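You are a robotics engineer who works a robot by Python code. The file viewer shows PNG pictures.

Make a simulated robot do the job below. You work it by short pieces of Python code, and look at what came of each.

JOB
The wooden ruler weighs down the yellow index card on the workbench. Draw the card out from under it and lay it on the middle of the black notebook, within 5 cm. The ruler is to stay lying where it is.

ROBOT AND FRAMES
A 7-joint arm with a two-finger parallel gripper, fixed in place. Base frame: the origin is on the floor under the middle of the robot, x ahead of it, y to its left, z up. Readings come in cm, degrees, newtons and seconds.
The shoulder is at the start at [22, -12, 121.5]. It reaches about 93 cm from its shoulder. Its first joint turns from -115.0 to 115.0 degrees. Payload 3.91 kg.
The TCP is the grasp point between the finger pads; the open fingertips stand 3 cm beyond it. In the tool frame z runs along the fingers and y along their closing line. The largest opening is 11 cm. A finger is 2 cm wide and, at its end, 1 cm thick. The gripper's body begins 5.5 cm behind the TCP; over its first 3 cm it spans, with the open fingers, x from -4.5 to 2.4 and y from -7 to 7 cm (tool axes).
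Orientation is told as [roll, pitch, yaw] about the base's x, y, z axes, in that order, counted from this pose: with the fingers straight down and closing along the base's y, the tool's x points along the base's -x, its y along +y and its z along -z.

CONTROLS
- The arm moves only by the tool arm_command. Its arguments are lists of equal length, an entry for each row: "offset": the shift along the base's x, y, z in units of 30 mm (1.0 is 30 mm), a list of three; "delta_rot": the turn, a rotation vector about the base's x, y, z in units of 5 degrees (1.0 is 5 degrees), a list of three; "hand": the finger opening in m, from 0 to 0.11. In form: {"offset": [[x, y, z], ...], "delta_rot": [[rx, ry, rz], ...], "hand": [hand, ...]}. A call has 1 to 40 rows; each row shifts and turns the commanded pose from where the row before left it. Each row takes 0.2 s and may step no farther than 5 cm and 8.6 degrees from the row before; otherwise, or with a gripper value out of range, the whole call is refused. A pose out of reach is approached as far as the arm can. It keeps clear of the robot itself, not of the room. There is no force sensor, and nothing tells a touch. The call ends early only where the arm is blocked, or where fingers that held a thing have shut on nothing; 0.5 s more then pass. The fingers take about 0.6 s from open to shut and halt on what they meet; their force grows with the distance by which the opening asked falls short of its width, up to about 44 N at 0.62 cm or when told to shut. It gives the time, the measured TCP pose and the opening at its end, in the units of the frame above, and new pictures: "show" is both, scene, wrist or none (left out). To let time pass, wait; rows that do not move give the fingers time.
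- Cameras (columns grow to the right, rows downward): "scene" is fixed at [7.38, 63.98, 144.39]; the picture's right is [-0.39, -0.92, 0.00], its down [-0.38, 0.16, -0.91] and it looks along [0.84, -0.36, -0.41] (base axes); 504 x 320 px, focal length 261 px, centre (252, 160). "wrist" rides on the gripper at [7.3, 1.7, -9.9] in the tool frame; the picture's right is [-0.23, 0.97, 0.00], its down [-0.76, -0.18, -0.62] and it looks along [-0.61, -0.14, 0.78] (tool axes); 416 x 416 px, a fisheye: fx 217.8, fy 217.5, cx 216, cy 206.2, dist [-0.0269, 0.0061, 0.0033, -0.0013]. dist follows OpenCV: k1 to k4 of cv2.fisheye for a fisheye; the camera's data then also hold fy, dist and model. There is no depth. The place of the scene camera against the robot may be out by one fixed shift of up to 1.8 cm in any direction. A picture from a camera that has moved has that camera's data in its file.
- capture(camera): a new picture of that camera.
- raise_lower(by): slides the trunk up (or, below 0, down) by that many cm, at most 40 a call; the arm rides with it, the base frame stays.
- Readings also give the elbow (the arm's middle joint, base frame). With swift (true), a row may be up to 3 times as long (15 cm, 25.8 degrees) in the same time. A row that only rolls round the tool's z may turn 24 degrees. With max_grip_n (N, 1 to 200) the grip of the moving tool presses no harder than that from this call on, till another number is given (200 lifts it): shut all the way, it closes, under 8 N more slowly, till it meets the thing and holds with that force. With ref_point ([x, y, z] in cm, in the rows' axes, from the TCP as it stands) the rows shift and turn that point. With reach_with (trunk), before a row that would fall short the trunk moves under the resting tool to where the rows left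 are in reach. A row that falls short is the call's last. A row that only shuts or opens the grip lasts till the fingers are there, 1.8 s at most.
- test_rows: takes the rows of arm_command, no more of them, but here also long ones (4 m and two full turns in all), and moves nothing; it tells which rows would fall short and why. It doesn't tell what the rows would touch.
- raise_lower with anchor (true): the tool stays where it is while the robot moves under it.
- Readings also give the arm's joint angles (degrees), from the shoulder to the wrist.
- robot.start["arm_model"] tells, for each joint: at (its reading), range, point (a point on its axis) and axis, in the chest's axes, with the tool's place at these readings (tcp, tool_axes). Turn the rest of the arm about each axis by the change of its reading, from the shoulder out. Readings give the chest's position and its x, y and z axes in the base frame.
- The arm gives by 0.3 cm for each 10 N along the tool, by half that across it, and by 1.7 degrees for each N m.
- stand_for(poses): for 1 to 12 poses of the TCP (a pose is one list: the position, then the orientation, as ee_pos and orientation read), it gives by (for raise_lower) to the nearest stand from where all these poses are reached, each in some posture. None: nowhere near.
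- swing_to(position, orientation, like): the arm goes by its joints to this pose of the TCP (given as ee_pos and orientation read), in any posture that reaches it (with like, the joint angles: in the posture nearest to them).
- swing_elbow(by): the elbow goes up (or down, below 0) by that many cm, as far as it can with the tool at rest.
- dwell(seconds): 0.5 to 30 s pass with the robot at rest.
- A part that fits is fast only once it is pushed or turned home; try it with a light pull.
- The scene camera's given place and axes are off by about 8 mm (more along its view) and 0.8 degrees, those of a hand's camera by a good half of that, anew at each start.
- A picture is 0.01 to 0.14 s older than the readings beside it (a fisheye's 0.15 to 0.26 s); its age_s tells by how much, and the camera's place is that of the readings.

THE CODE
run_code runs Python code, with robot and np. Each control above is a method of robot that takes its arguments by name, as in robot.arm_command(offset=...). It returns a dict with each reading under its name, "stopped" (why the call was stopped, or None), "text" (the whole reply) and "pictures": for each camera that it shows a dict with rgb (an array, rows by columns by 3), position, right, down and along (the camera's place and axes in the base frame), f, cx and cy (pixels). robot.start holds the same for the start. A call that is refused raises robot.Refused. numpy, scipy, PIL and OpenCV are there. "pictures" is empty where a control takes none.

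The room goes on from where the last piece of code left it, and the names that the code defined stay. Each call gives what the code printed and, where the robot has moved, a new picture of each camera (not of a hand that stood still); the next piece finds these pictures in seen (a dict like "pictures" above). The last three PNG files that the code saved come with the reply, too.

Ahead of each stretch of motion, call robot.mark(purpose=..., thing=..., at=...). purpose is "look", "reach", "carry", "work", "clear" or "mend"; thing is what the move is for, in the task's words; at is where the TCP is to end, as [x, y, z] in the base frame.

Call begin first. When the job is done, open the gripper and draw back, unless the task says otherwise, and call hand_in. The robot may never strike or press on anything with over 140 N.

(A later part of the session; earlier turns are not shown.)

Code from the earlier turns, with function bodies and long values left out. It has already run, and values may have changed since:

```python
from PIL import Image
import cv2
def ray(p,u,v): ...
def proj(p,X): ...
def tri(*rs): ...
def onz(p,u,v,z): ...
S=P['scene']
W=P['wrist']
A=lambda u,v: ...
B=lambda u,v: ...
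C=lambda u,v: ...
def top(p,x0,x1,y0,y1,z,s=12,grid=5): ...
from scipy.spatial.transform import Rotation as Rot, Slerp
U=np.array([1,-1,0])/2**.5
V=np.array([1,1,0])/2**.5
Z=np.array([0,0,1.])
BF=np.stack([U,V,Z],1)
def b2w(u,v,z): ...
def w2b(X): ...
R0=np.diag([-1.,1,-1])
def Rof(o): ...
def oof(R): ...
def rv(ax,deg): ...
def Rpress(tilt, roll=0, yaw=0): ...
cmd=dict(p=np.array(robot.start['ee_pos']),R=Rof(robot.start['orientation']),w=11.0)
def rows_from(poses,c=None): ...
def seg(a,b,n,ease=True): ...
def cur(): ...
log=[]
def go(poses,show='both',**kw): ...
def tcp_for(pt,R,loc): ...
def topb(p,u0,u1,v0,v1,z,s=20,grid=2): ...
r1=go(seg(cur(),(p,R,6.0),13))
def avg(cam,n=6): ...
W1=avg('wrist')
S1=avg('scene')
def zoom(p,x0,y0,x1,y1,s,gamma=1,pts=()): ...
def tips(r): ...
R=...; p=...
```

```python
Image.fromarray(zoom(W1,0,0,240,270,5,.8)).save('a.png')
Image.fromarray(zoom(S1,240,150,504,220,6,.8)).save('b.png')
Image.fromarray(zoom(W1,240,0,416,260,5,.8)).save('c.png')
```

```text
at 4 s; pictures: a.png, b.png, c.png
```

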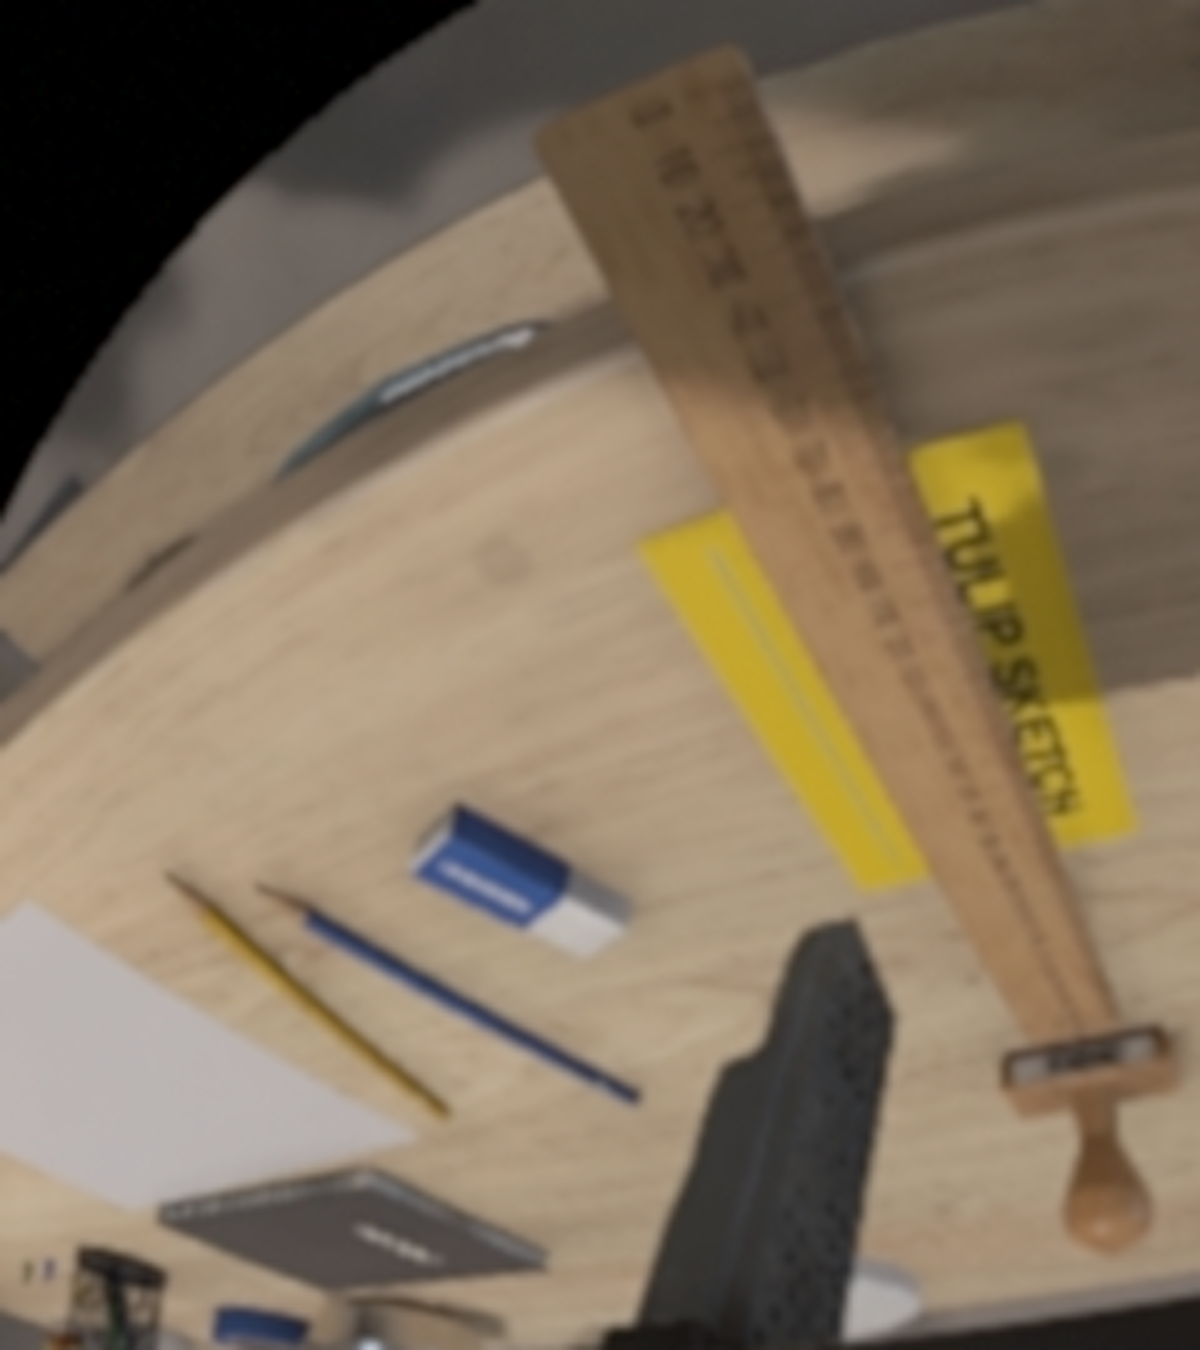

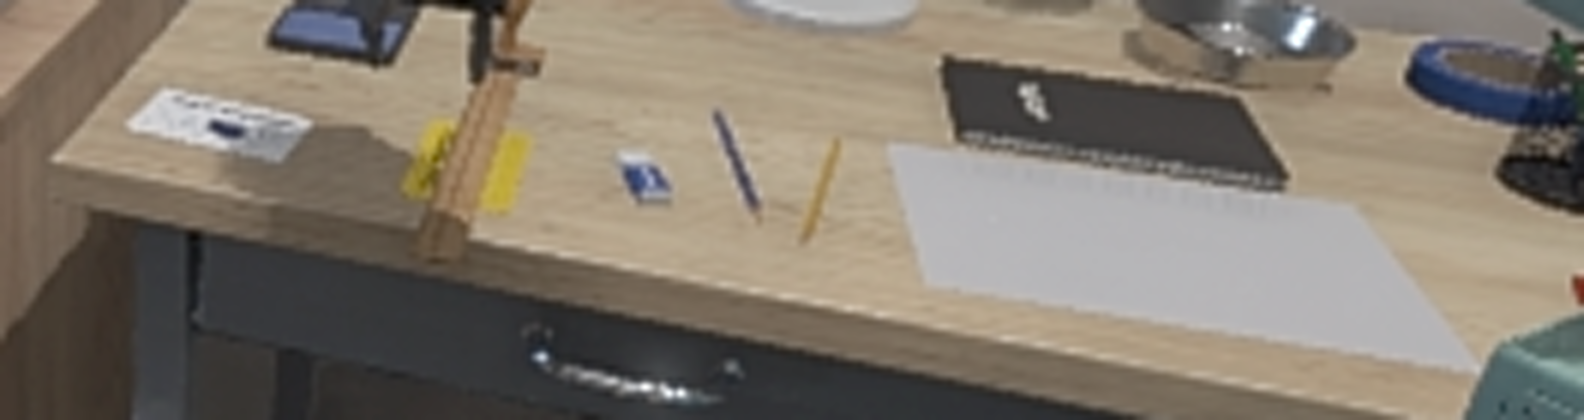

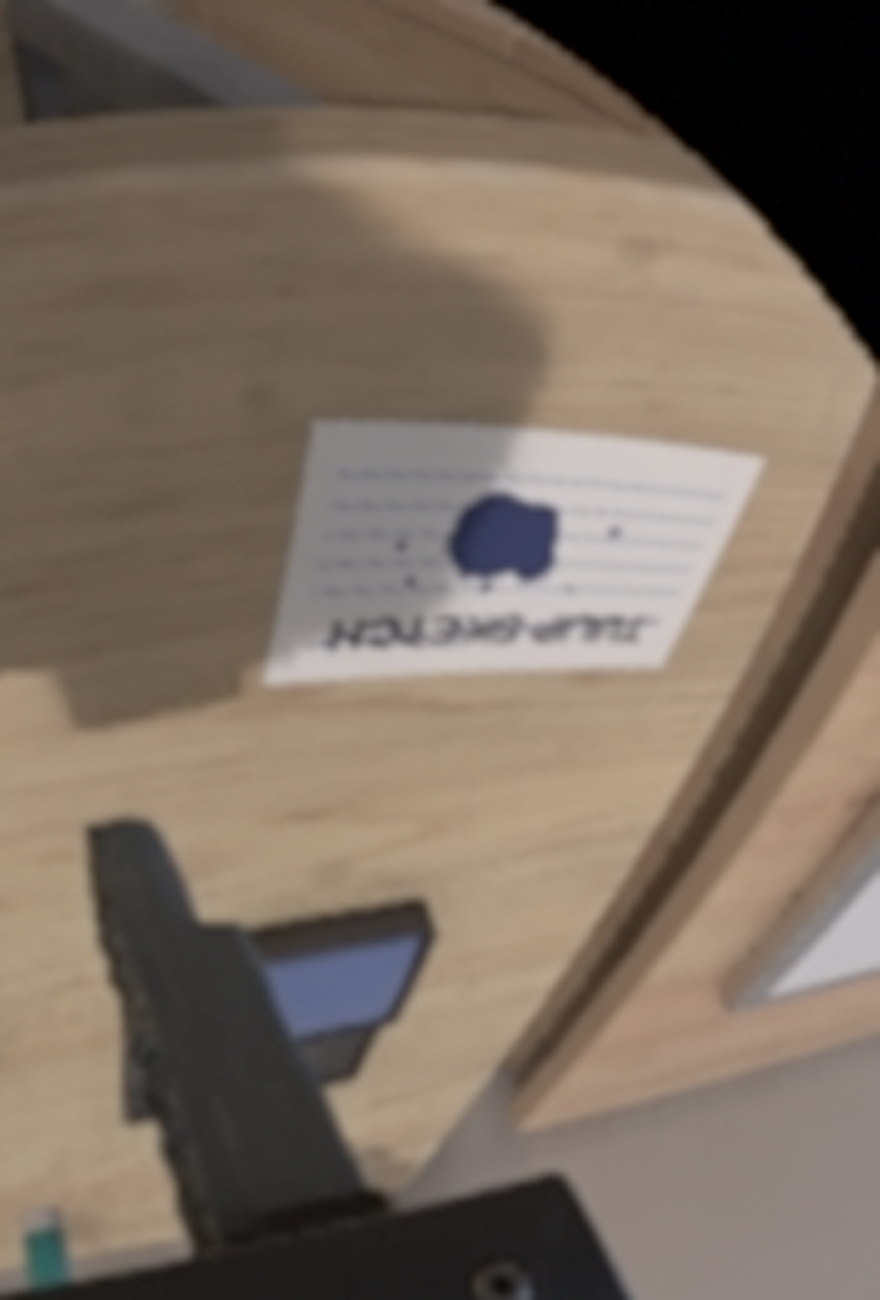

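```python
from scipy.optimize import least_squares
def zz(x0,y0,s): return lambda u,v:(x0+u/s-.5,y0+v/s-.5)
a1=zz(0,0,5); c1=zz(240,0,5); s1=zz(240,150,6); w0=zz(90,140,5); f1=zz(120,150,7)
# name:(height above table or None, {view:px})
F={'cNR':(0.03,{'W0':w0(840,447),'W1':a1(638,542),'S':s1(512,214)}),
'cNL':(0.03,{'W0':w0(953,506),'W1':a1(1022,422),'S':s1(401,194)}),
'cFR':(0.03,{'W1':a1(863,892),'S':s1(533,134)}),
'cFL':(0.03,{'W1':a1(1139,831),'S':s1(432,118)}),
'spot':(0,{'W0':w0(796,408),'W1':a1(500,560)}),
'pNL':(0,{'W0':w0(272,207),'W1':a1(30,900),'S':s1(927,285)}),
'pFL':(0,{'W1':a1(420,1135),'S':s1(887,144)}),
'pFR':(0,{'W0':B(88,603),'W1':a1(135,1208),'S':s1(1357,206)}),
'pNR':(0,{'W0':B(83,394),'S':C(1030,785)}),
'ytip':(None,{'W0':w0(427,314),'W1':a1(164,871)}),
'btip':(None,{'W0':w0(458,377),'W1':a1(254,883)}),
'bcone':(None,{'W0':w0(443,412),'W1':a1(308,916),'S':s1(755,209)}),
'bend':(None,{'W0':w0(376,614),'W1':a1(637,1099),'S':s1(716,111)}),
'wNR':(0.03,{'W1':c1(313,421),'S':A(376,458)}),
'wNL':(0.03,{'W1':c1(766,458),'S':A(167,410)}),
'wFL':(0.03,{'W1':c1(663,668),'S':A(218,356)}),
'wFR':(0.03,{'W1':c1(263,686),'S':A(419,401)}),
'rR':(None,{'W0':w0(995,344),'W1':a1(531,137)}),
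'rL':(None,{'W0':w0(1049,378),'W1':a1(738,40)}),
}
views={'W0':dict(p=np.array([55.39,-4.32,113.94]),R=Rof([0.03,0,0]),w=11.0),
       'W1':dict(p=(np.array(r1['ee_pos'])+cmd['p'])/2,R=Rof([-0.05,-25.05,-44.8]),w=6.0)}
# finger inner tip corners: (view, side, xsign, px)
FT=[('W0',-1,1,w0(254,255)),('W0',-1,-1,w0(302,352)),('W0',1,1,w0(1006,97)),('W0',1,-1,w0(1013,212)),
    ('W1',-1,1,f1(357,235)),('W1',-1,-1,f1(414,373)),('W1',1,1,f1(961,105))]
Cp0=np.array([7.33,1.7,-9.9]); CR0=np.array([[-0.2270,0.9739,0],[-0.7616,-0.1775,-0.6233],[-0.6070,-0.1415,0.7820]]).T
CR0=Rot.from_matrix(CR0).as_matrix()
def wcam(p,R,m,rgb=None):
    CR=R@Rot.from_rotvec(np.radians(m[3:6])).as_matrix()@CR0
    d=dict(W); d.update(position=p+R@(Cp0+m[:3]),right=CR[:,0],down=CR[:,1],along=CR[:,2],rgb=rgb); return d
def scam(m,rgb=None):
    Q=Rot.from_rotvec(np.radians(m[3:6])).as_matrix(); d=dict(S)
    d.update(position=S['position']+m[:3],right=Q@S['right'],down=Q@S['down'],along=Q@S['along'],rgb=rgb); return d
def BA(tipsig=.15,extra=None):
    names=list(F); vn=list(views)
    def unpack(x):
        m=x[:6];s=x[6:12];zt,tz,hw=x[12:15]; dv=x[15:15+6*len(vn)].reshape(-1,6); X=x[15+6*len(vn):].reshape(-1,3)
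        cams={'S':scam(s)}
        for k,d in zip(vn,dv): cams[k]=wcam(views[k]['p']+d[:3],Rot.from_rotvec(np.radians(d[3:])).as_matrix()@views[k]['R'],m)
        return m,s,zt,tz,hw,dv,X,cams
    def res(x):
        m,s,zt,tz,hw,dv,X,cams=unpack(x)
        r=[m[:3]/.3,m[3:]/.35,s[:3]/1.0,s[3:]/.6,[(tz-3)/tipsig,(hw-1)/.1],(dv[:,:3]/.08).ravel(),(dv[:,3:]/.12).ravel()]
        for n,q in zip(names,X):
            h,ob=F[n]
            if h is not None: r.append([(q[2]-zt-h)/.02])
            for k,px in ob.items(): r.append((proj(cams[k],q)-px)/.45)
        c=wcam(np.zeros(3),np.eye(3),m)
        for k,sg,xs,px in FT: r.append((proj(c,[xs*hw,sg*views[k]['w']/2,tz])-px)/.6)
        if extra: r.append(extra(dict(zip(names,X)),zt))
        return np.concatenate([np.ravel(q) for q in r])
    X0=[]
    for n in names:
        k,px=next(iter(F[n][1].items())); X0.append(onz(wcam(views[k]['p'],views[k]['R'],np.zeros(6)),*px,90))
    x0=np.r_[np.zeros(12),90,3,1,np.zeros(6*len(vn)),np.ravel(X0)]
    o=least_squares(res,x0,loss='soft_l1',f_scale=2)
    m,s,zt,tz,hw,dv,X,cams=unpack(o.x); sd=np.sqrt(np.diag(np.linalg.inv(o.jac.T@o.jac)))
    print('cost',round(o.cost,1),len(o.fun)-len(x0),'mount',m,'sd',sd[:6],'\nscene',s,'zt,tz,hw',o.x[12:15],sd[12:15],'\ndv',dv)
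    return dict(m=m,s=s,zt=zt,tz=tz,hw=hw,cams=cams,X={n:w2b(q) for n,q in zip(names,X)},dv=dict(zip(vn,dv)))
for ts in (.05,.5,.15):
    ba=BA(ts)
for n,q in ba['X'].items(): print(n,q)
X=ba['X'];print([round(np.linalg.norm(X[a]-X[b]),2) for a,b in [('cNR','cNL'),('cNR','cFR'),('pNL','pFL'),('pNL','pNR'),('wNR','wNL'),('wNR','wFR')]])
```

```text
cost 20.1 57 mount [ 0.75  0.21  0.11 -0.32 -0.11  0.32] sd [0.06 0.05 0.08 0.14 0.19 0.16] 
scene [ 0.09 -0.26  0.05  0.02  0.08 -0.17] zt,tz,hw [89.78  2.99  0.94] [0.15 0.05 0.02] 
dv [[ 0.02 -0.03  0.01 -0.   -0.01 -0.09]
 [-0.02  0.04 -0.01 -0.01 -0.01  0.04]]
cost 19.7 57 mount [ 0.75  0.2  -0.07 -0.35 -0.09  0.28] sd [0.06 0.05 0.23 0.14 0.2  0.17] 
scene [ 0.07 -0.3   0.15 -0.    0.07 -0.13] zt,tz,hw [89.97  2.8   0.94] [0.27 0.23 0.02] 
dv [[ 0.01 -0.02  0.    0.    0.   -0.08]
 [-0.01  0.03 -0.01 -0.02 -0.01  0.04]]
cost 20.0 57 mount [ 0.75  0.21  0.05 -0.33 -0.1   0.31] sd [0.06 0.05 0.14 0.14 0.19 0.16] 
scene [ 0.08 -0.27  0.08  0.01  0.08 -0.16] zt,tz,hw [89.84  2.93  0.94] [0.19 0.13 0.02] 
dv [[ 0.01 -0.03  0.01  0.   -0.01 -0.09]
 [-0.01  0.03 -0.01 -0.02 -0.01  0.04]]
cNR [59.06 57.21 89.87]
cNL [59.14 64.79 89.87]
cFR [71.96 57.02 89.87]
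cFL [71.92 64.73 89.87]
spot [58.2  54.36 89.83]
pNL [59.93 31.12 89.84]
pFL [80.66 32.04 89.84]
pFR [82.46  2.24 89.83]
pNR [61.41  1.62 89.84]
ytip [61.4  38.5  90.21]
btip [63.47 40.95 90.25]
bcone [65.6  41.29 90.22]
bend [80.55 44.17 90.35]
wNR [60.82 73.97 89.87]
wNL [61.95 86.62 89.87]
wFL [69.59 86.05 89.87]
wFR [68.47 73.3  89.87]
rR [50.79 59.29 89.96]
rL [50.72 62.74 90.12]
[np.float64(7.58), np.float64(12.9), np.float64(20.76), np.float64(29.54), np.float64(12.7), np.float64(7.68)]
at 4 s; pictures: none, as the robot has not moved
```

```python
imgs={'W0':W['rgb'],'W1':W1['rgb'],'S':S1['rgb']}
def cam(k): 
    d=dict(ba['cams'][k]); d['rgb']=imgs[k]; return d
S0=scam(ba['s'],S['rgb'])
Image.fromarray(np.hstack([topb(cam('W1'),49,92,54,68,90.2,30),topb(S0,49,92,54,68,90.2,30),topb(cam('W0'),49,92,54,68,90.2,30)])).save('a.png')
Image.fromarray(np.hstack([topb(cam('S'),72,112,-6,40,90.7,15),topb(cam('W0'),72,112,-6,40,90.7,15)])).save('b.png')
zc=zz(190,190,12); zs=zz(290,135,12)
print('stamp bottom R',w2b(tri(ray(cam('W1'),*zc(128,245)),ray(cam('S'),*zs(1196-720,334)))[0]))
print('stamp bottom L',w2b(tri(ray(cam('W1'),*zc(508,180)),ray(cam('S'),*A(624,328)))[0]))
print('stamp knob',w2b(tri(ray(cam('W1'),*zc(380,630)),ray(cam('S'),*A(686,238)))[0]))
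for n,a,b in [('nb NL',a1(368,1178),s1(957,137)),('nb FL',a1(548,1264),s1(942,57)),('nb NR',a1(158,1218),s1(1289,180))]:
    q=tri(ray(cam('W1'),*a),ray(cam('S'),*b)); print(n,w2b(q[0]),q[1])
```

```text
stamp bottom R [82.77 58.03 90.01]
stamp bottom L [82.98 63.73 89.97]
stamp knob [84.42 60.83 95.96]
nb NL [81.74 27.46 90.84] [0.09, 0.09]
nb FL [96.54 27.22 91.04] [0.11, 0.11]
nb NR [82.14  6.53 91.02] [0.1, 0.1]
at 4 s; pictures: a.png, b.png
```

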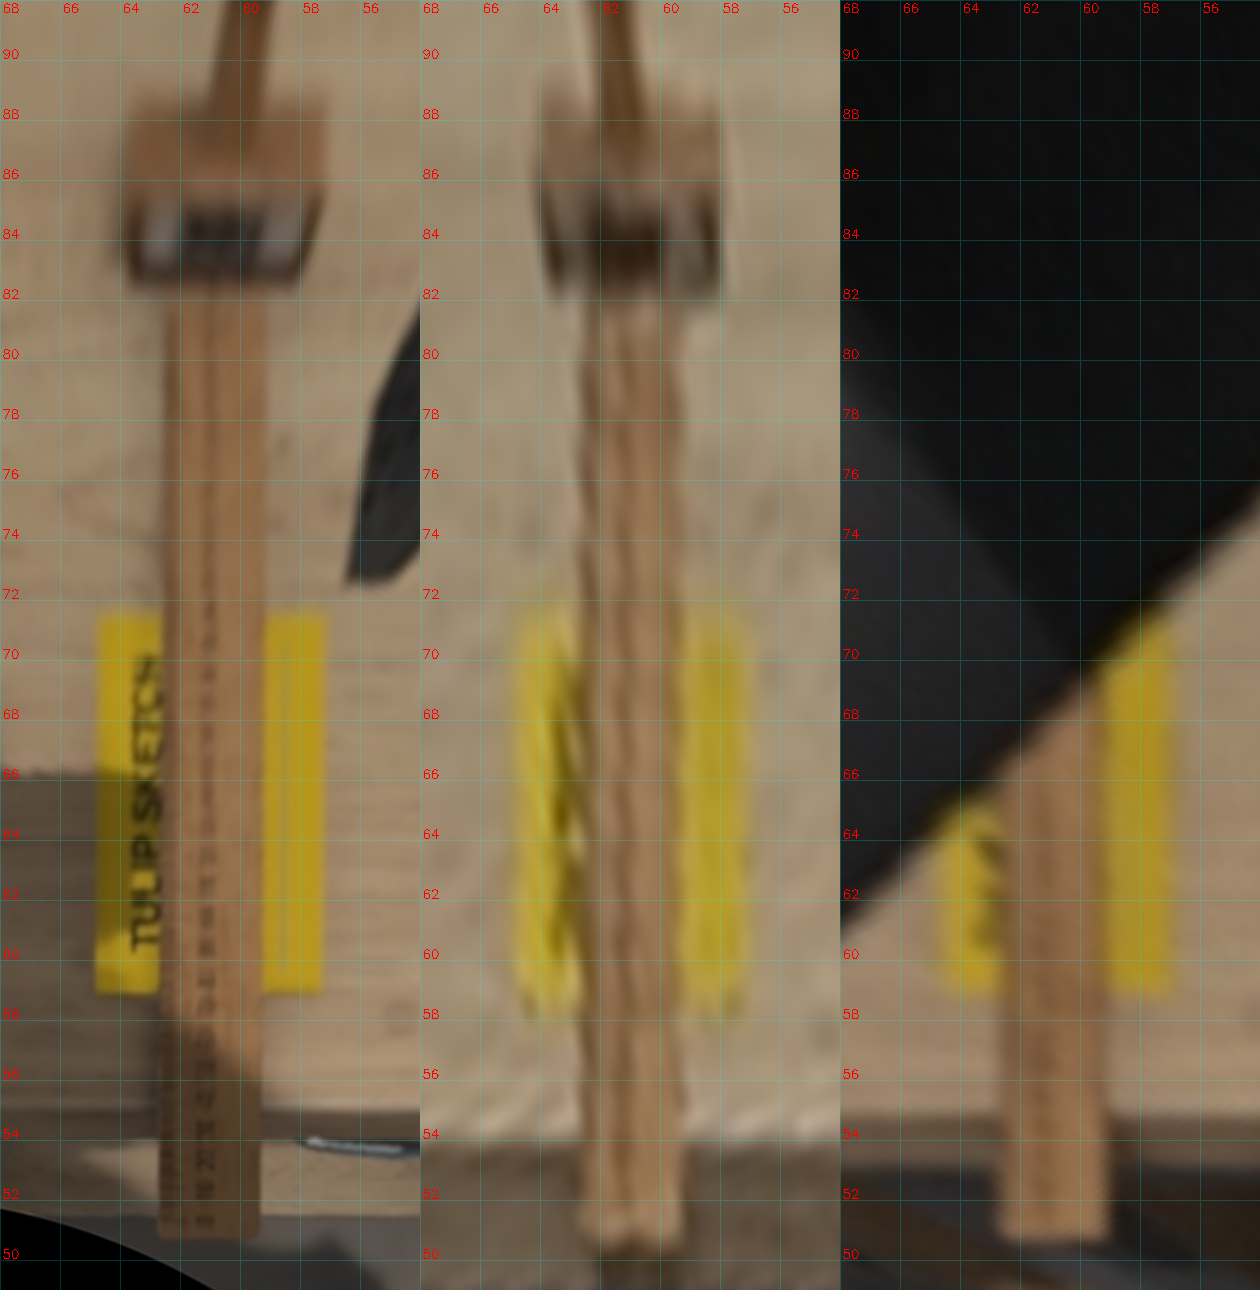

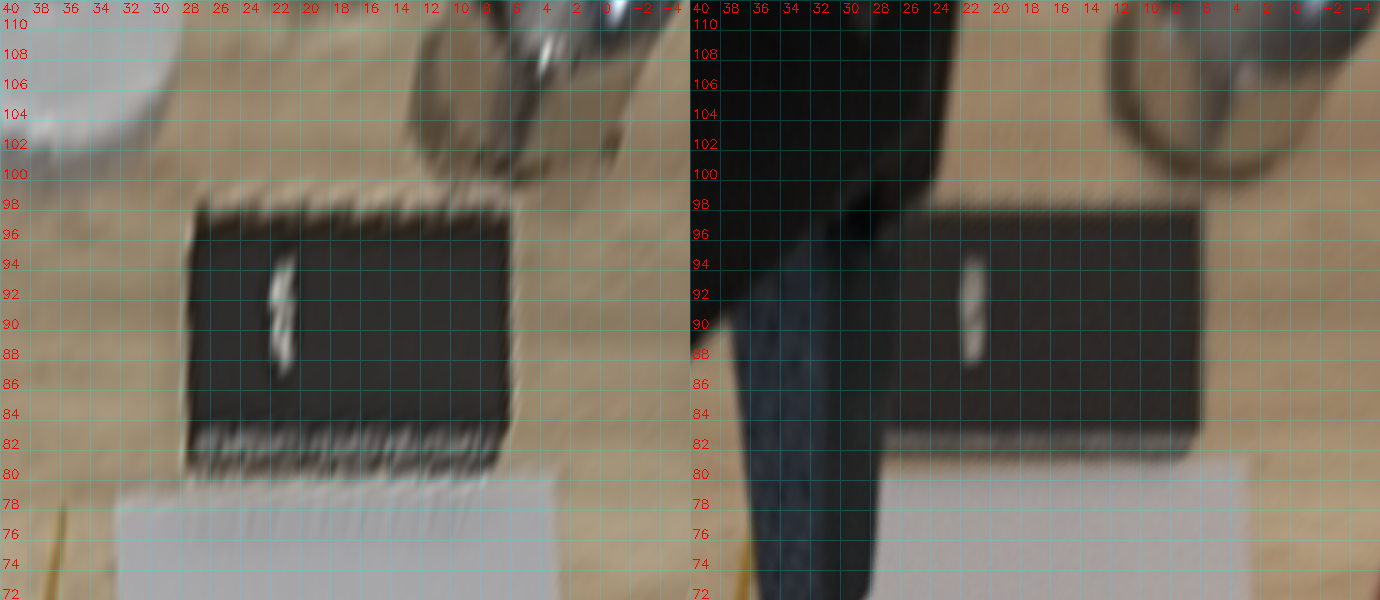

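```python
R=Rpress(25,3)
p=tcp_for(b2w(66.3,63.9,91.0),R,[.94,0,2.93])
robot.mark(purpose='reach',thing='yellow index card',at=p.tolist())
ps=seg(cur(),(p,R,0.0),8)
ps=[(q,Q,w) for (q,Q,_),w in zip(ps,[5,4,3,2,1,0,0,0])]
r2=go(ps)
W2=avg('wrist',4)
Image.fromarray(zoom(W2,0,0,240,270,5,.8)).save('a.png')
Image.fromarray(zoom(W2,150,110,300,240,8,.6)).save('b.png')
Image.fromarray(zoom(W2,216,0,416,260,5,.8)).save('c.png')
```

```text
stopped None t 5.9 ee [91.7, -1.28, 94.14] [-3.3, -25.0, -43.6] w 0.0 joints [-24.9, 73.0, -21.7, 56.0, -4.7, 43.9, 67.4]
 bench ee [65.75 63.94 94.14] err [-0.17 -0.12  0.09] rot err [ 0.01 -0.04  0.01] chest [22.08, 0.09, 121.44]
at 6 s; pictures: scene, wrist, a.png, b.png, c.png
```

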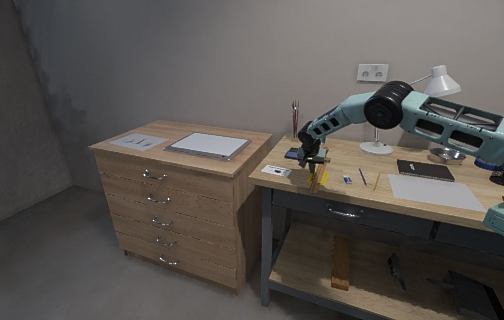

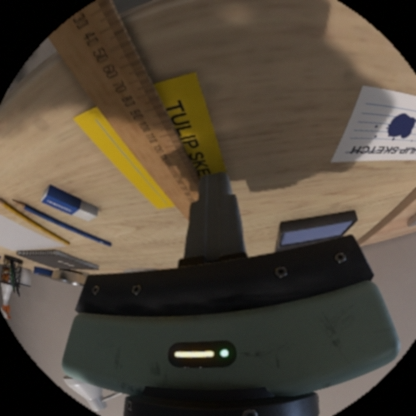

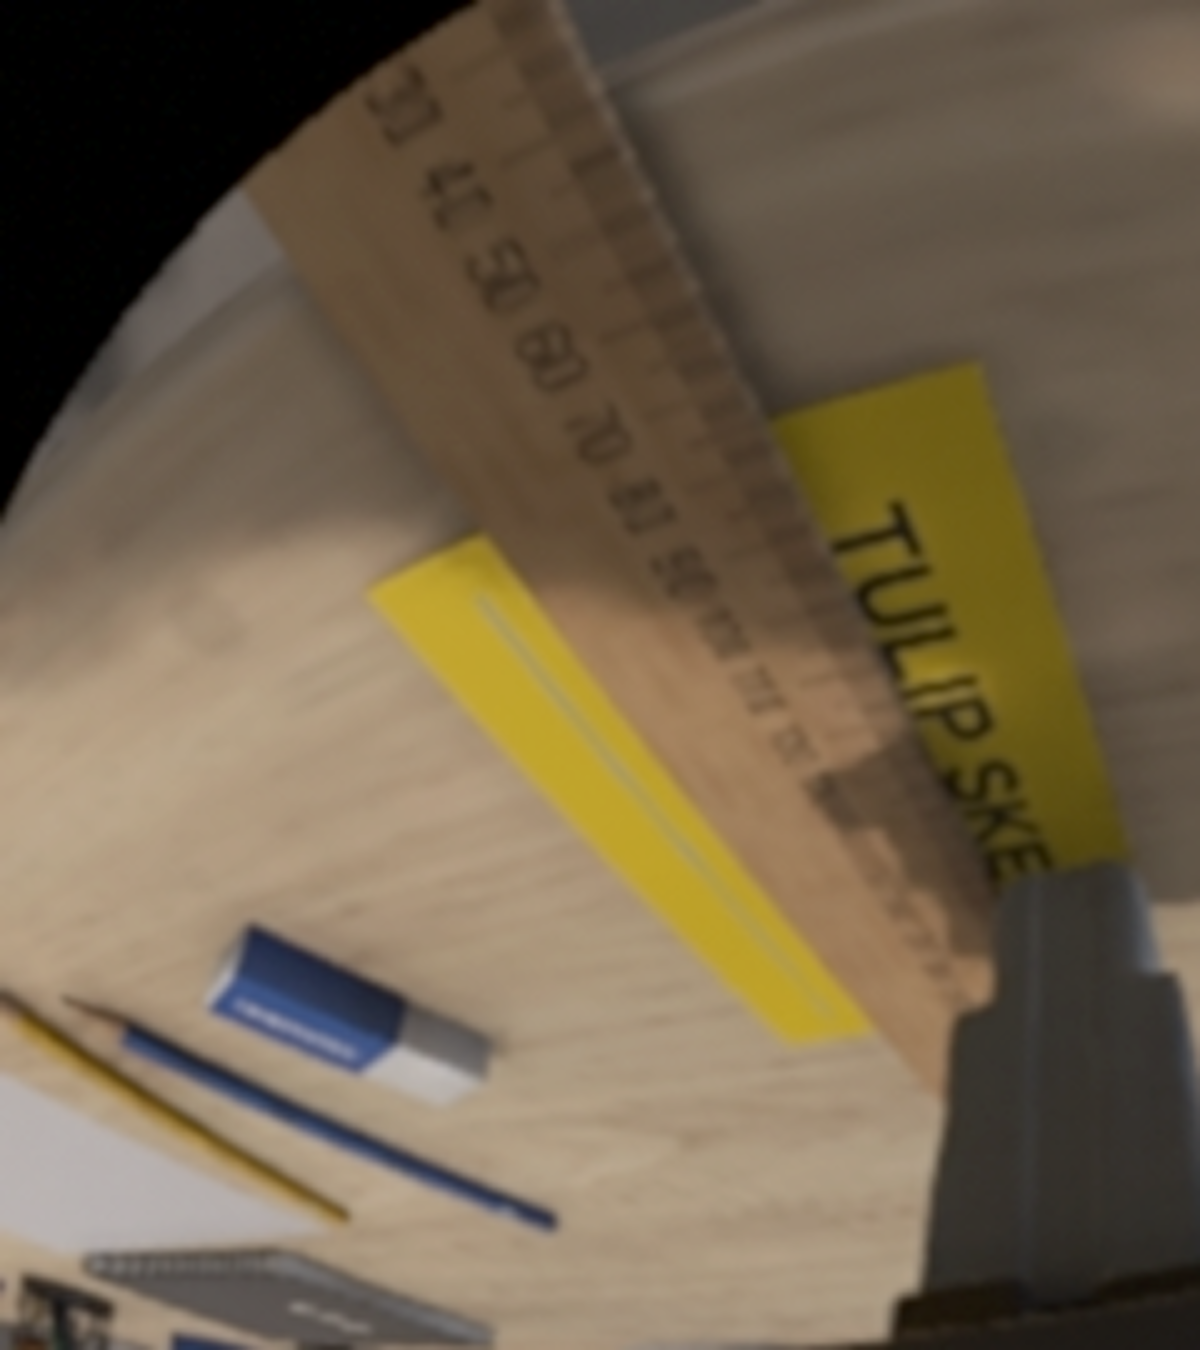

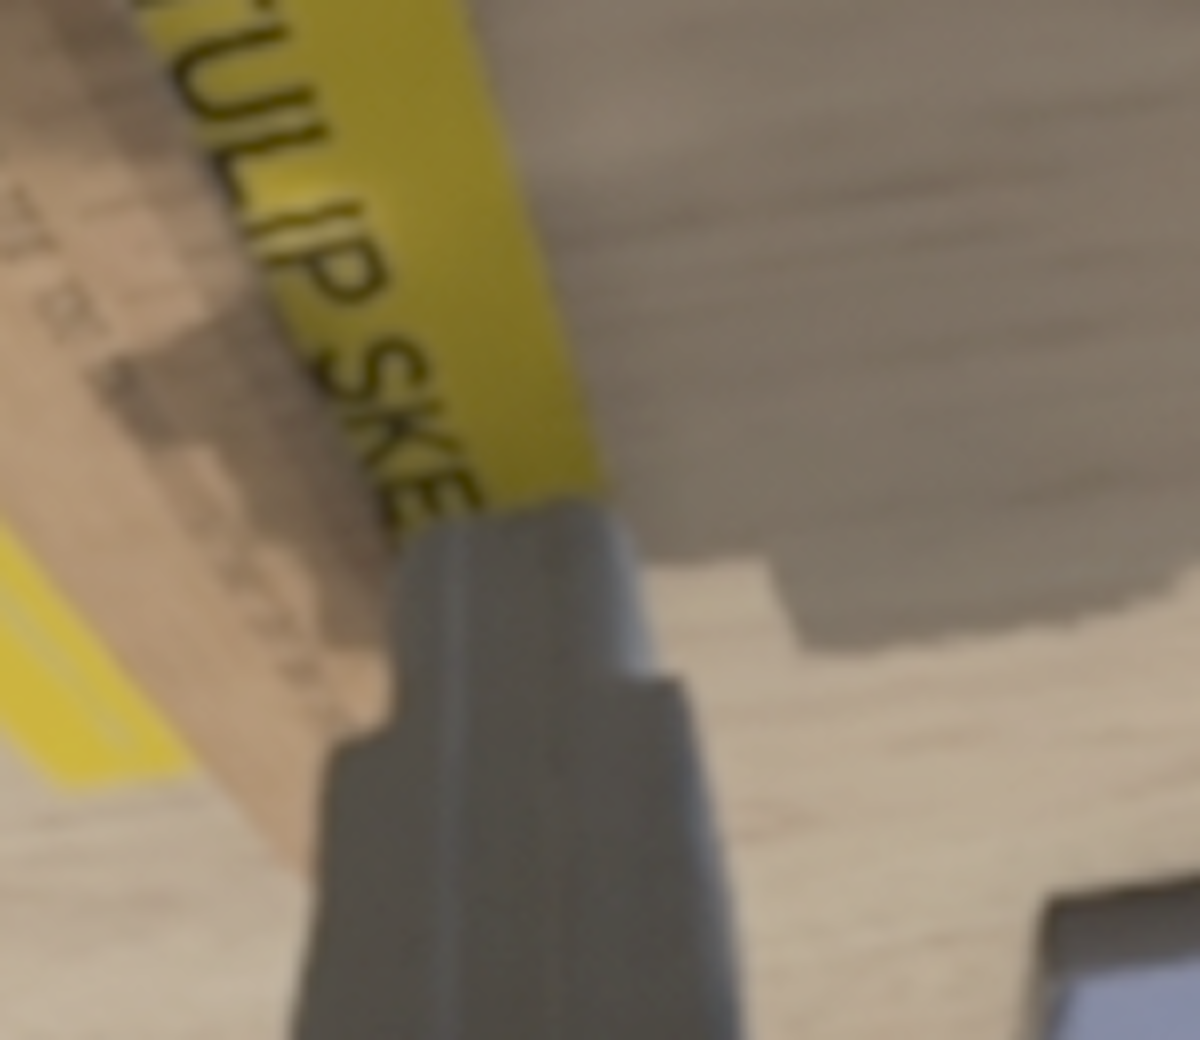

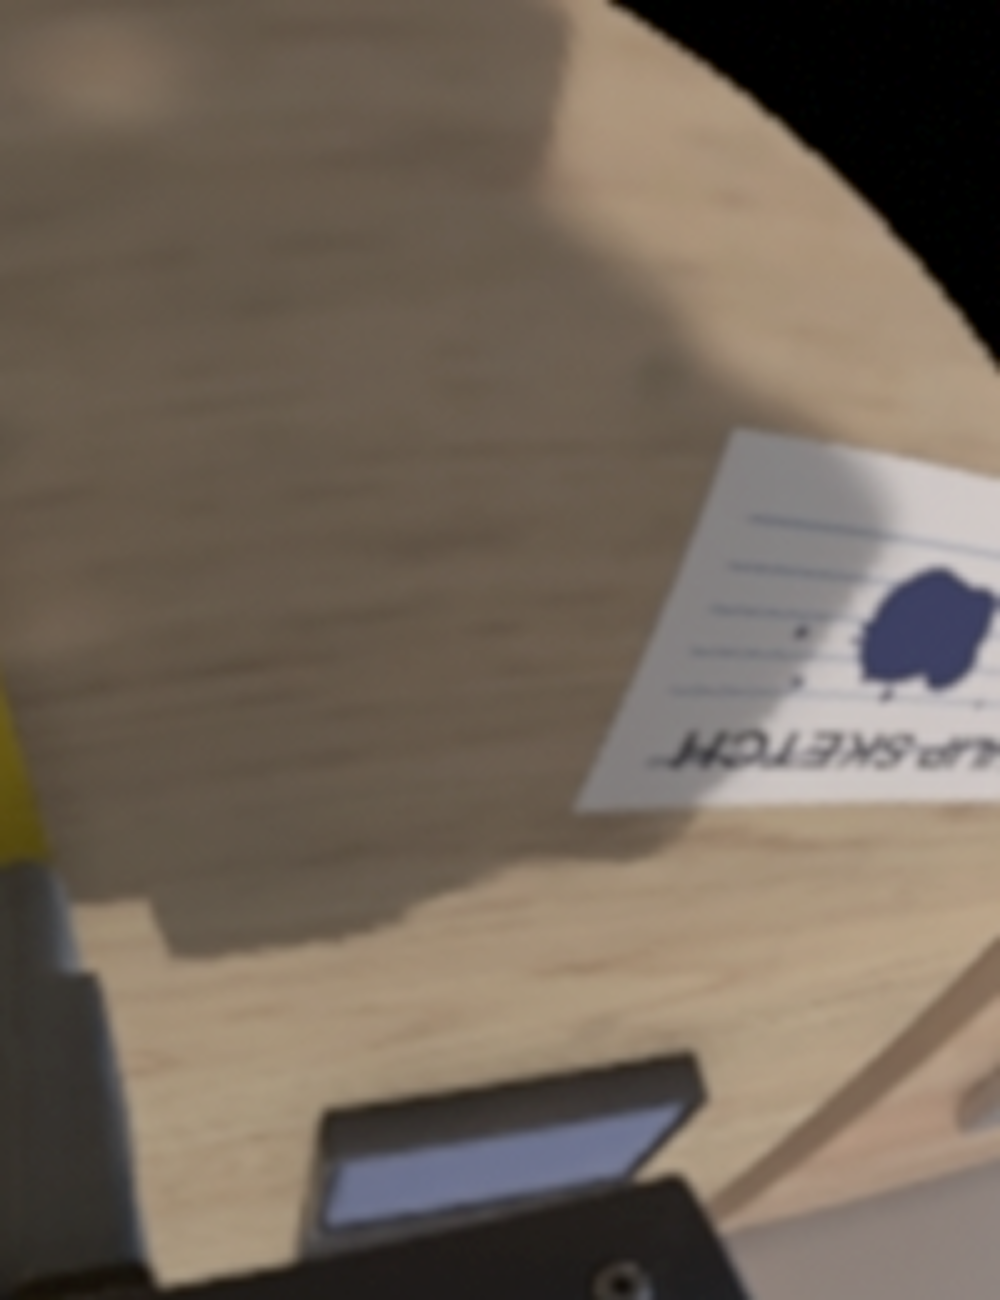

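```python
a2=zz(0,0,5); c2=zz(216,0,5); b2=zz(150,110,8)
views['W2']=dict(p=(np.array(r2['ee_pos'])+cmd['p'])/2,R=cmd['R'].copy(),w=0.0); imgs['W2']=W2['rgb']
for n,px in dict(cNR=a2(365,595),cNL=a2(979,362),cFR=a2(789,1048),spot=a2(210,622),pFL=a2(345,1238),btip=a2(60,997),bcone=a2(125,1038),bend=a2(555,1222),wNR=c2(735,427),wFR=c2(572,813)).items(): F[n][1]['W2']=px
F['dot1']=(0.03,{'W1':c1(402,544),'W2':c2(803,632)})
F['dot2']=(0.03,{'W1':c1(411,582),'W2':c2(797,682)})
F['spot2']=(0,{'W1':c1(257,398),'W2':c2(662,378)})
F['T']=(0.03,{'W1':a1(970,498),'W2':a2(896,504)})
F['line0']=(0.03,{'W1':a1(710,547),'W2':a2(477,597)})
ba=BA(.15)
for n,q in ba['X'].items(): print(n,q)
X=ba['X'];print([round(np.linalg.norm(X[a]-X[b]),2) for a,b in [('cNR','cNL'),('cNR','cFR'),('pNL','pFL'),('pNL','pNR'),('wNR','wNL'),('wNR','wFR')]])
# ruler top height by matching its print
def hp(im,s):
    g=np.log(cv2.cvtColor(im,cv2.COLOR_RGB2GRAY).astype(np.float32)+5); return cv2.GaussianBlur(g,(0,0),s*.06)-cv2.GaussianBlur(g,(0,0),s*.3)
for z in np.arange(89.9,90.7,.05):
    a=hp(topb(cam('W1'),54,63,60.3,61.7,z,40,0),40);b=hp(topb(cam('W2'),54,63,60.3,61.7,z,40,0),40)
    print(round(z,2),round(np.corrcoef(a.ravel(),b.ravel())[0,1],3),end='; ')
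Image.fromarray(np.hstack([topb(cam('W1'),53,74,55,68,ba['zt']+.03,50,1),topb(cam('W2'),53,74,55,68,ba['zt']+.03,50,1)])).save('a.png')
c=wcam(np.zeros(3),np.eye(3),ba['m'],W2['rgb'])
# fingers seen on their +x face
def face(rgb,x=.94,y0=-2.5,y1=2.5,s=120):
    c=wcam(np.zeros(3),np.eye(3),ba['m'],rgb)
    zs_,ys=np.meshgrid(np.arange(-.5,4.5,1/s),np.arange(y1,y0,-1/s),indexing='ij')
    uv=proj(c,np.stack([np.full_like(ys,x),ys,zs_],-1)).astype(np.float32)
    im=cv2.remap((255*(rgb/255.)**.6).astype(np.uint8),uv[...,0],uv[...,1],cv2.INTER_CUBIC)
    for y in np.arange(np.ceil(y0),y1): cv2.line(im,(int((y1-y)*s),0),(int((y1-y)*s),im.shape[0]),(0,255,255),1)
    for z in range(5): cv2.line(im,(0,int((z+.5)*s)),(im.shape[1],int((z+.5)*s)),(0,255,255),1)
    return im
Image.fromarray(np.vstack([face(W2['rgb'],y0=-5,y1=5),face(W1['rgb'],y0=-5,y1=5)])).save('b.png')
```

```text
cost 46.1 87 mount [ 0.75  0.23  0.04 -0.3  -0.1   0.41] sd [0.05 0.05 0.14 0.13 0.17 0.16] 
scene [ 0.03 -0.23  0.01 -0.04  0.04 -0.18] zt,tz,hw [89.84  2.92  0.94] [0.16 0.13 0.02] 
dv [[ 0.01 -0.04  0.01 -0.01  0.01 -0.07]
 [-0.01 -0.03 -0.01 -0.08  0.    0.1 ]
 [-0.    0.08  0.    0.08 -0.06 -0.09]]
cNR [59.12 57.06 89.88]
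cNL [59.15 64.76 89.87]
cFR [72.07 56.9  89.87]
cFL [71.99 64.68 89.87]
spot [58.29 54.39 89.82]
pNL [59.95 31.05 89.84]
pFL [81.24 31.96 89.84]
pFR [82.5   2.1  89.84]
pNR [61.4   1.53 89.84]
ytip [61.43 38.45 90.23]
btip [63.51 40.89 90.21]
bcone [65.56 41.24 90.3 ]
bend [80.63 44.07 90.25]
wNR [60.87 73.93 89.87]
wNL [62.01 86.56 89.87]
wFL [69.66 85.99 89.87]
wFR [68.5  73.23 89.87]
rR [50.84 59.25 89.96]
rL [50.77 62.7  90.12]
dot1 [64.44 76.33 89.87]
dot2 [65.59 76.71 89.87]
spot2 [60.24 72.77 89.84]
T [60.58 63.44 89.87]
line0 [59.88 58.35 89.87]
[np.float64(7.7), np.float64(12.95), np.float64(21.31), np.float64(29.56), np.float64(12.68), np.float64(7.66)]
89.9 0.653; 89.95 0.693; 90.0 0.73; 90.05 0.765; 90.1 0.794; 90.15 0.818; 90.2 0.835; 90.25 0.845; 90.3 0.847; 90.35 0.842; 90.4 0.83; 90.45 0.809; 90.5 0.783; 90.55 0.752; 90.6 0.714; 90.65 0.669;
at 6 s; pictures: a.png, b.png
```

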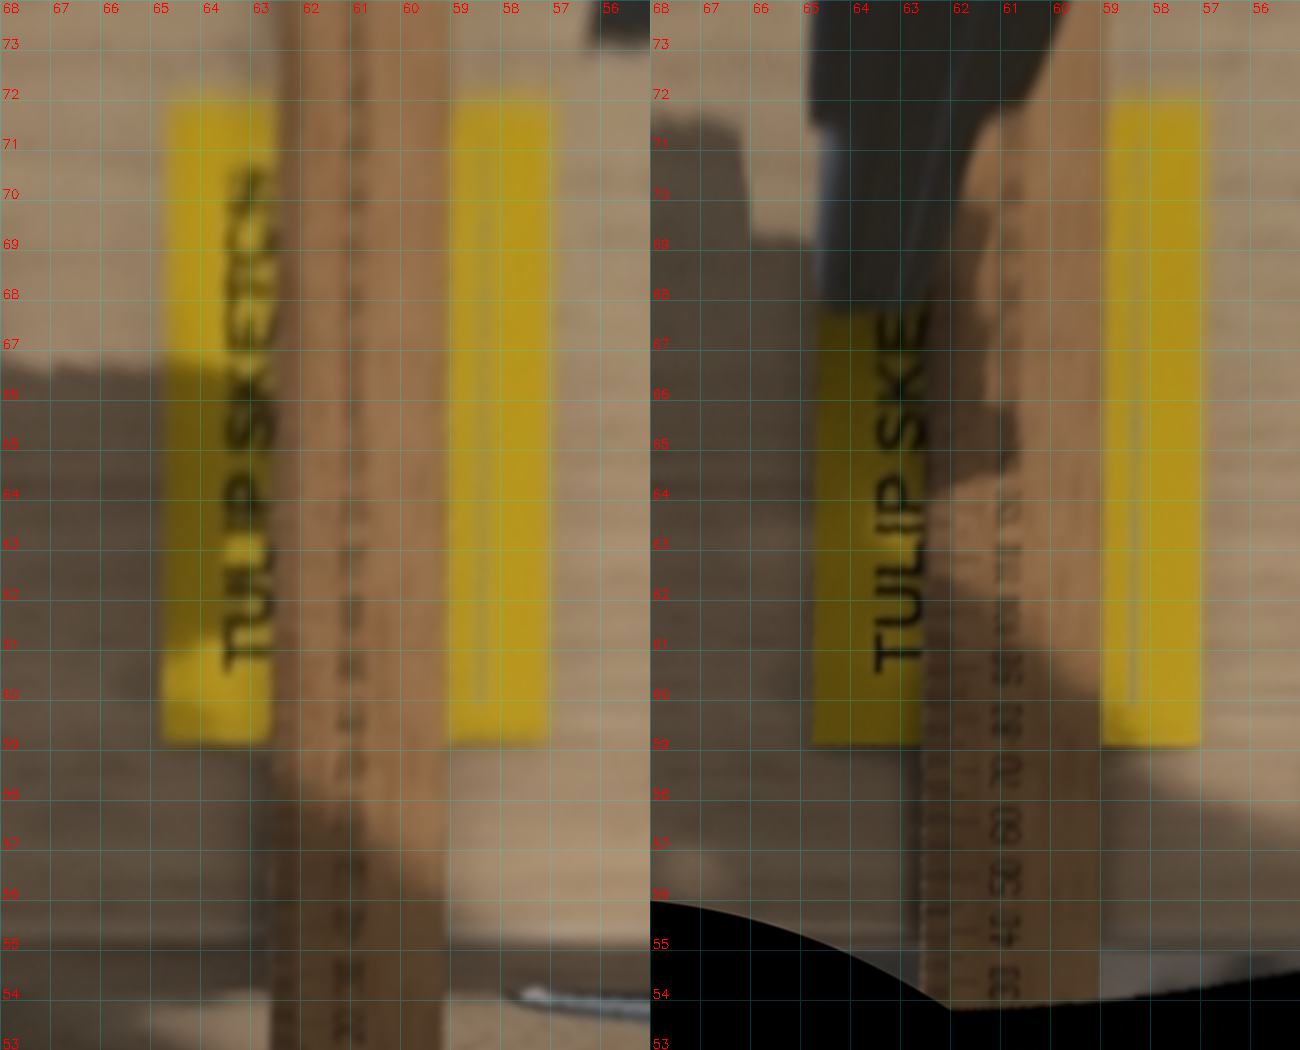

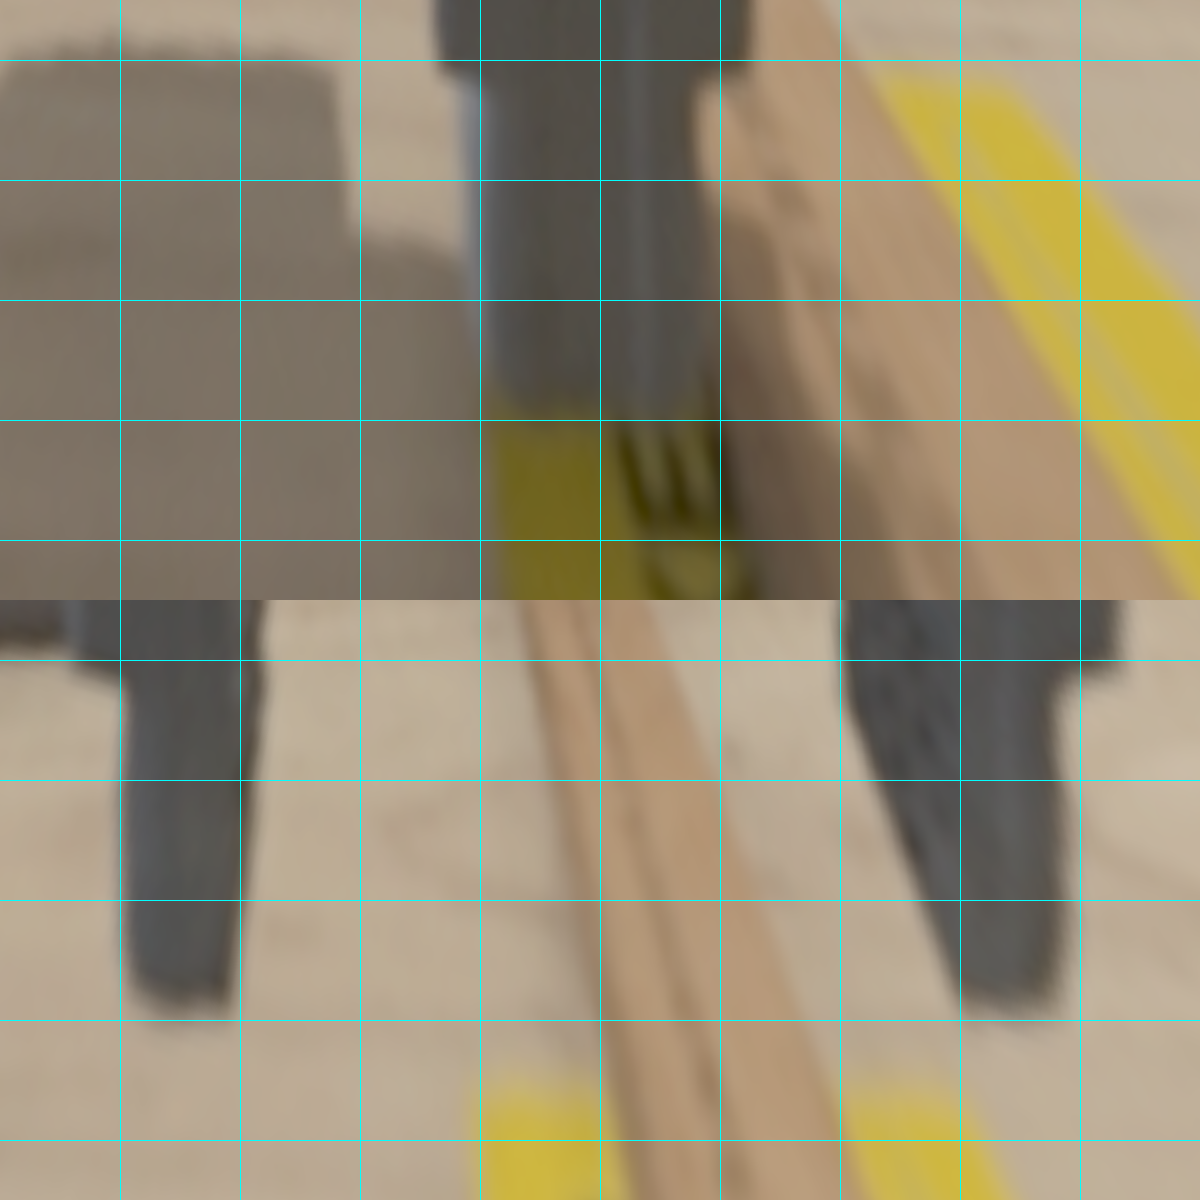

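```python
from scipy.ndimage import map_coordinates
ZT=ba['zt']; M=ba['m']; TIP=np.array([.94,0,2.92])
uu,vv=np.meshgrid(np.arange(416.),np.arange(416.))
def dirs():
    xd=(uu-W['cx'])/W['f']; yd=(vv-W['cy'])/W['fy']; td=np.hypot(xd,yd)+1e-9; k=W['dist']; t=td.copy()
    for i in range(30): t=td/(1+k[0]*t**2+k[1]*t**4+k[2]*t**6+k[3]*t**8)
    return np.stack([xd/td*np.sin(t),yd/td*np.sin(t),np.cos(t)],-1)
DIRS=dirs()
def hp2(rgb,a=1.0,b=3.0):
    g=np.log(rgb.astype(np.float32).mean(2)+5); return cv2.GaussianBlur(g,(0,0),a)-cv2.GaussianBlur(g,(0,0),b)
def gmask(w):
    m=np.ones((416,416),np.uint8); m[np.hypot(uu-216,vv-206)>226]=0
    cv2.fillPoly(m,[np.array([[75,268],[355,228],[416,330],[416,416],[50,416]])],0)
    c=wcam(np.zeros(3),np.eye(3),M)
    for sg in (1,-1):
        pts=np.array([[x,sg*(w/2+t),z] for x in(-1.4,1.4) for t in(-.3,2.2) for z in(-5,0,3.3)])
        cv2.fillConvexPoly(m,cv2.convexHull(proj(c,pts).astype(np.int32)),0)
    return m>0
def track(ref,wref,rgb,p,R,w,excl):
    CR=np.stack([ref['right'],ref['down'],ref['along']],1); d=DIRS@CR.T
    Xw=ref['position']+d*((ZT-ref['position'][2])/np.minimum(d[...,2],-1e-3))[...,None]; Xb=Xw@BF
    u,v=Xb[...,0],Xb[...,1]
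    ok=gmask(wref)&(u>55.4)&(u<79)&(v>25)&(v<88)&~((v>58.3)&(v<63.5))&~((u>62.5)&(u<76)&(v>43)&(v<52))&~((v>33)&(v<46)&(u>60))
    for (u0,u1,v0,v1) in excl: ok&=~((u>u0)&(u<u1)&(v>v0)&(v<v1))
    Xs=Xw[ok]; px=proj(wcam(p,R,M),Xs); gm=gmask(w)
    k=(px.min(1)>4)&(px.max(1)<411); k[k]=gm[px[k,1].astype(int),px[k,0].astype(int)]; Xs=Xs[k]
    x=np.zeros(6)
    for a,b in((2.5,7),(1,3)):
        I0=hp2(ref['rgb'],a,b)[ok][k]; I1=hp2(rgb,a,b).astype(float)
        def res(x):
            q=proj(wcam(p+BF@x[:3],Rot.from_rotvec(np.radians(BF@x[3:])).as_matrix()@R,M),Xs)
            return map_coordinates(I1,[q[:,1],q[:,0]],order=1,mode='nearest')-I0
        x=least_squares(lambda y:res(y-1),x+1,loss='cauchy',f_scale=.006,diff_step=3e-3).x-1
    pp=p+BF@x[:3]; RR=Rot.from_rotvec(np.radians(BF@x[3:])).as_matrix()@R
    print('track d',x,'n',len(Xs),'mad',np.round(np.median(abs(res(x))),4),np.round(np.median(abs(I0)),4))
    print(' tips Lout,Lin,Rin,Rout',[w2b(pp+RR@(TIP+[0,y,0])).round(2).tolist() for y in(w/2+.9,w/2,-w/2,-w/2-.9)])
    return wcam(pp,RR,M,rgb),pp,RR
R=Rpress(25,2)
p=tcp_for(b2w(66.3,63.68,89.76),R,TIP)
robot.mark(purpose='reach',thing='yellow index card',at=p.tolist())
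r3=go(seg(cur(),(p,R,0.0),5))
W3=avg('wrist',4)
C3,p3,R3=track(cam('W2'),0,W3['rgb'],cmd['p'],cmd['R'],0,[(58.5,73,56,65.5)])
Image.fromarray(zoom(W3,150,110,300,240,8,.6)).save('b.png')
Image.fromarray(np.hstack([topb(cam('W2'),53,74,55,68,ZT+.03,50,1),topb(C3,53,74,55,68,ZT+.03,50,1)])).save('a.png')
```

```text
stopped None t 6.9 ee [91.71, -1.3, 93.34] [-2.3, -24.9, -44.0] w 0.0 joints [-24.6, 73.2, -21.3, 56.9, -4.3, 41.9, 67.3]
 bench ee [65.77 63.93 93.34] err [-0.15  0.14  0.54] rot err [-0.09  0.08  0.03] chest [22.03, 0.09, 121.47]
track d [-0.01  0.1   0.56 -0.41  0.07 -0.05] n 45941 mad 0.002 0.0081
 tips Lout,Lin,Rin,Rout [[66.28, 64.65, 90.28], [66.28, 63.75, 90.32], [66.28, 63.75, 90.32], [66.28, 62.85, 90.36]]
at 7 s; pictures: scene, wrist, b.png, a.png
```

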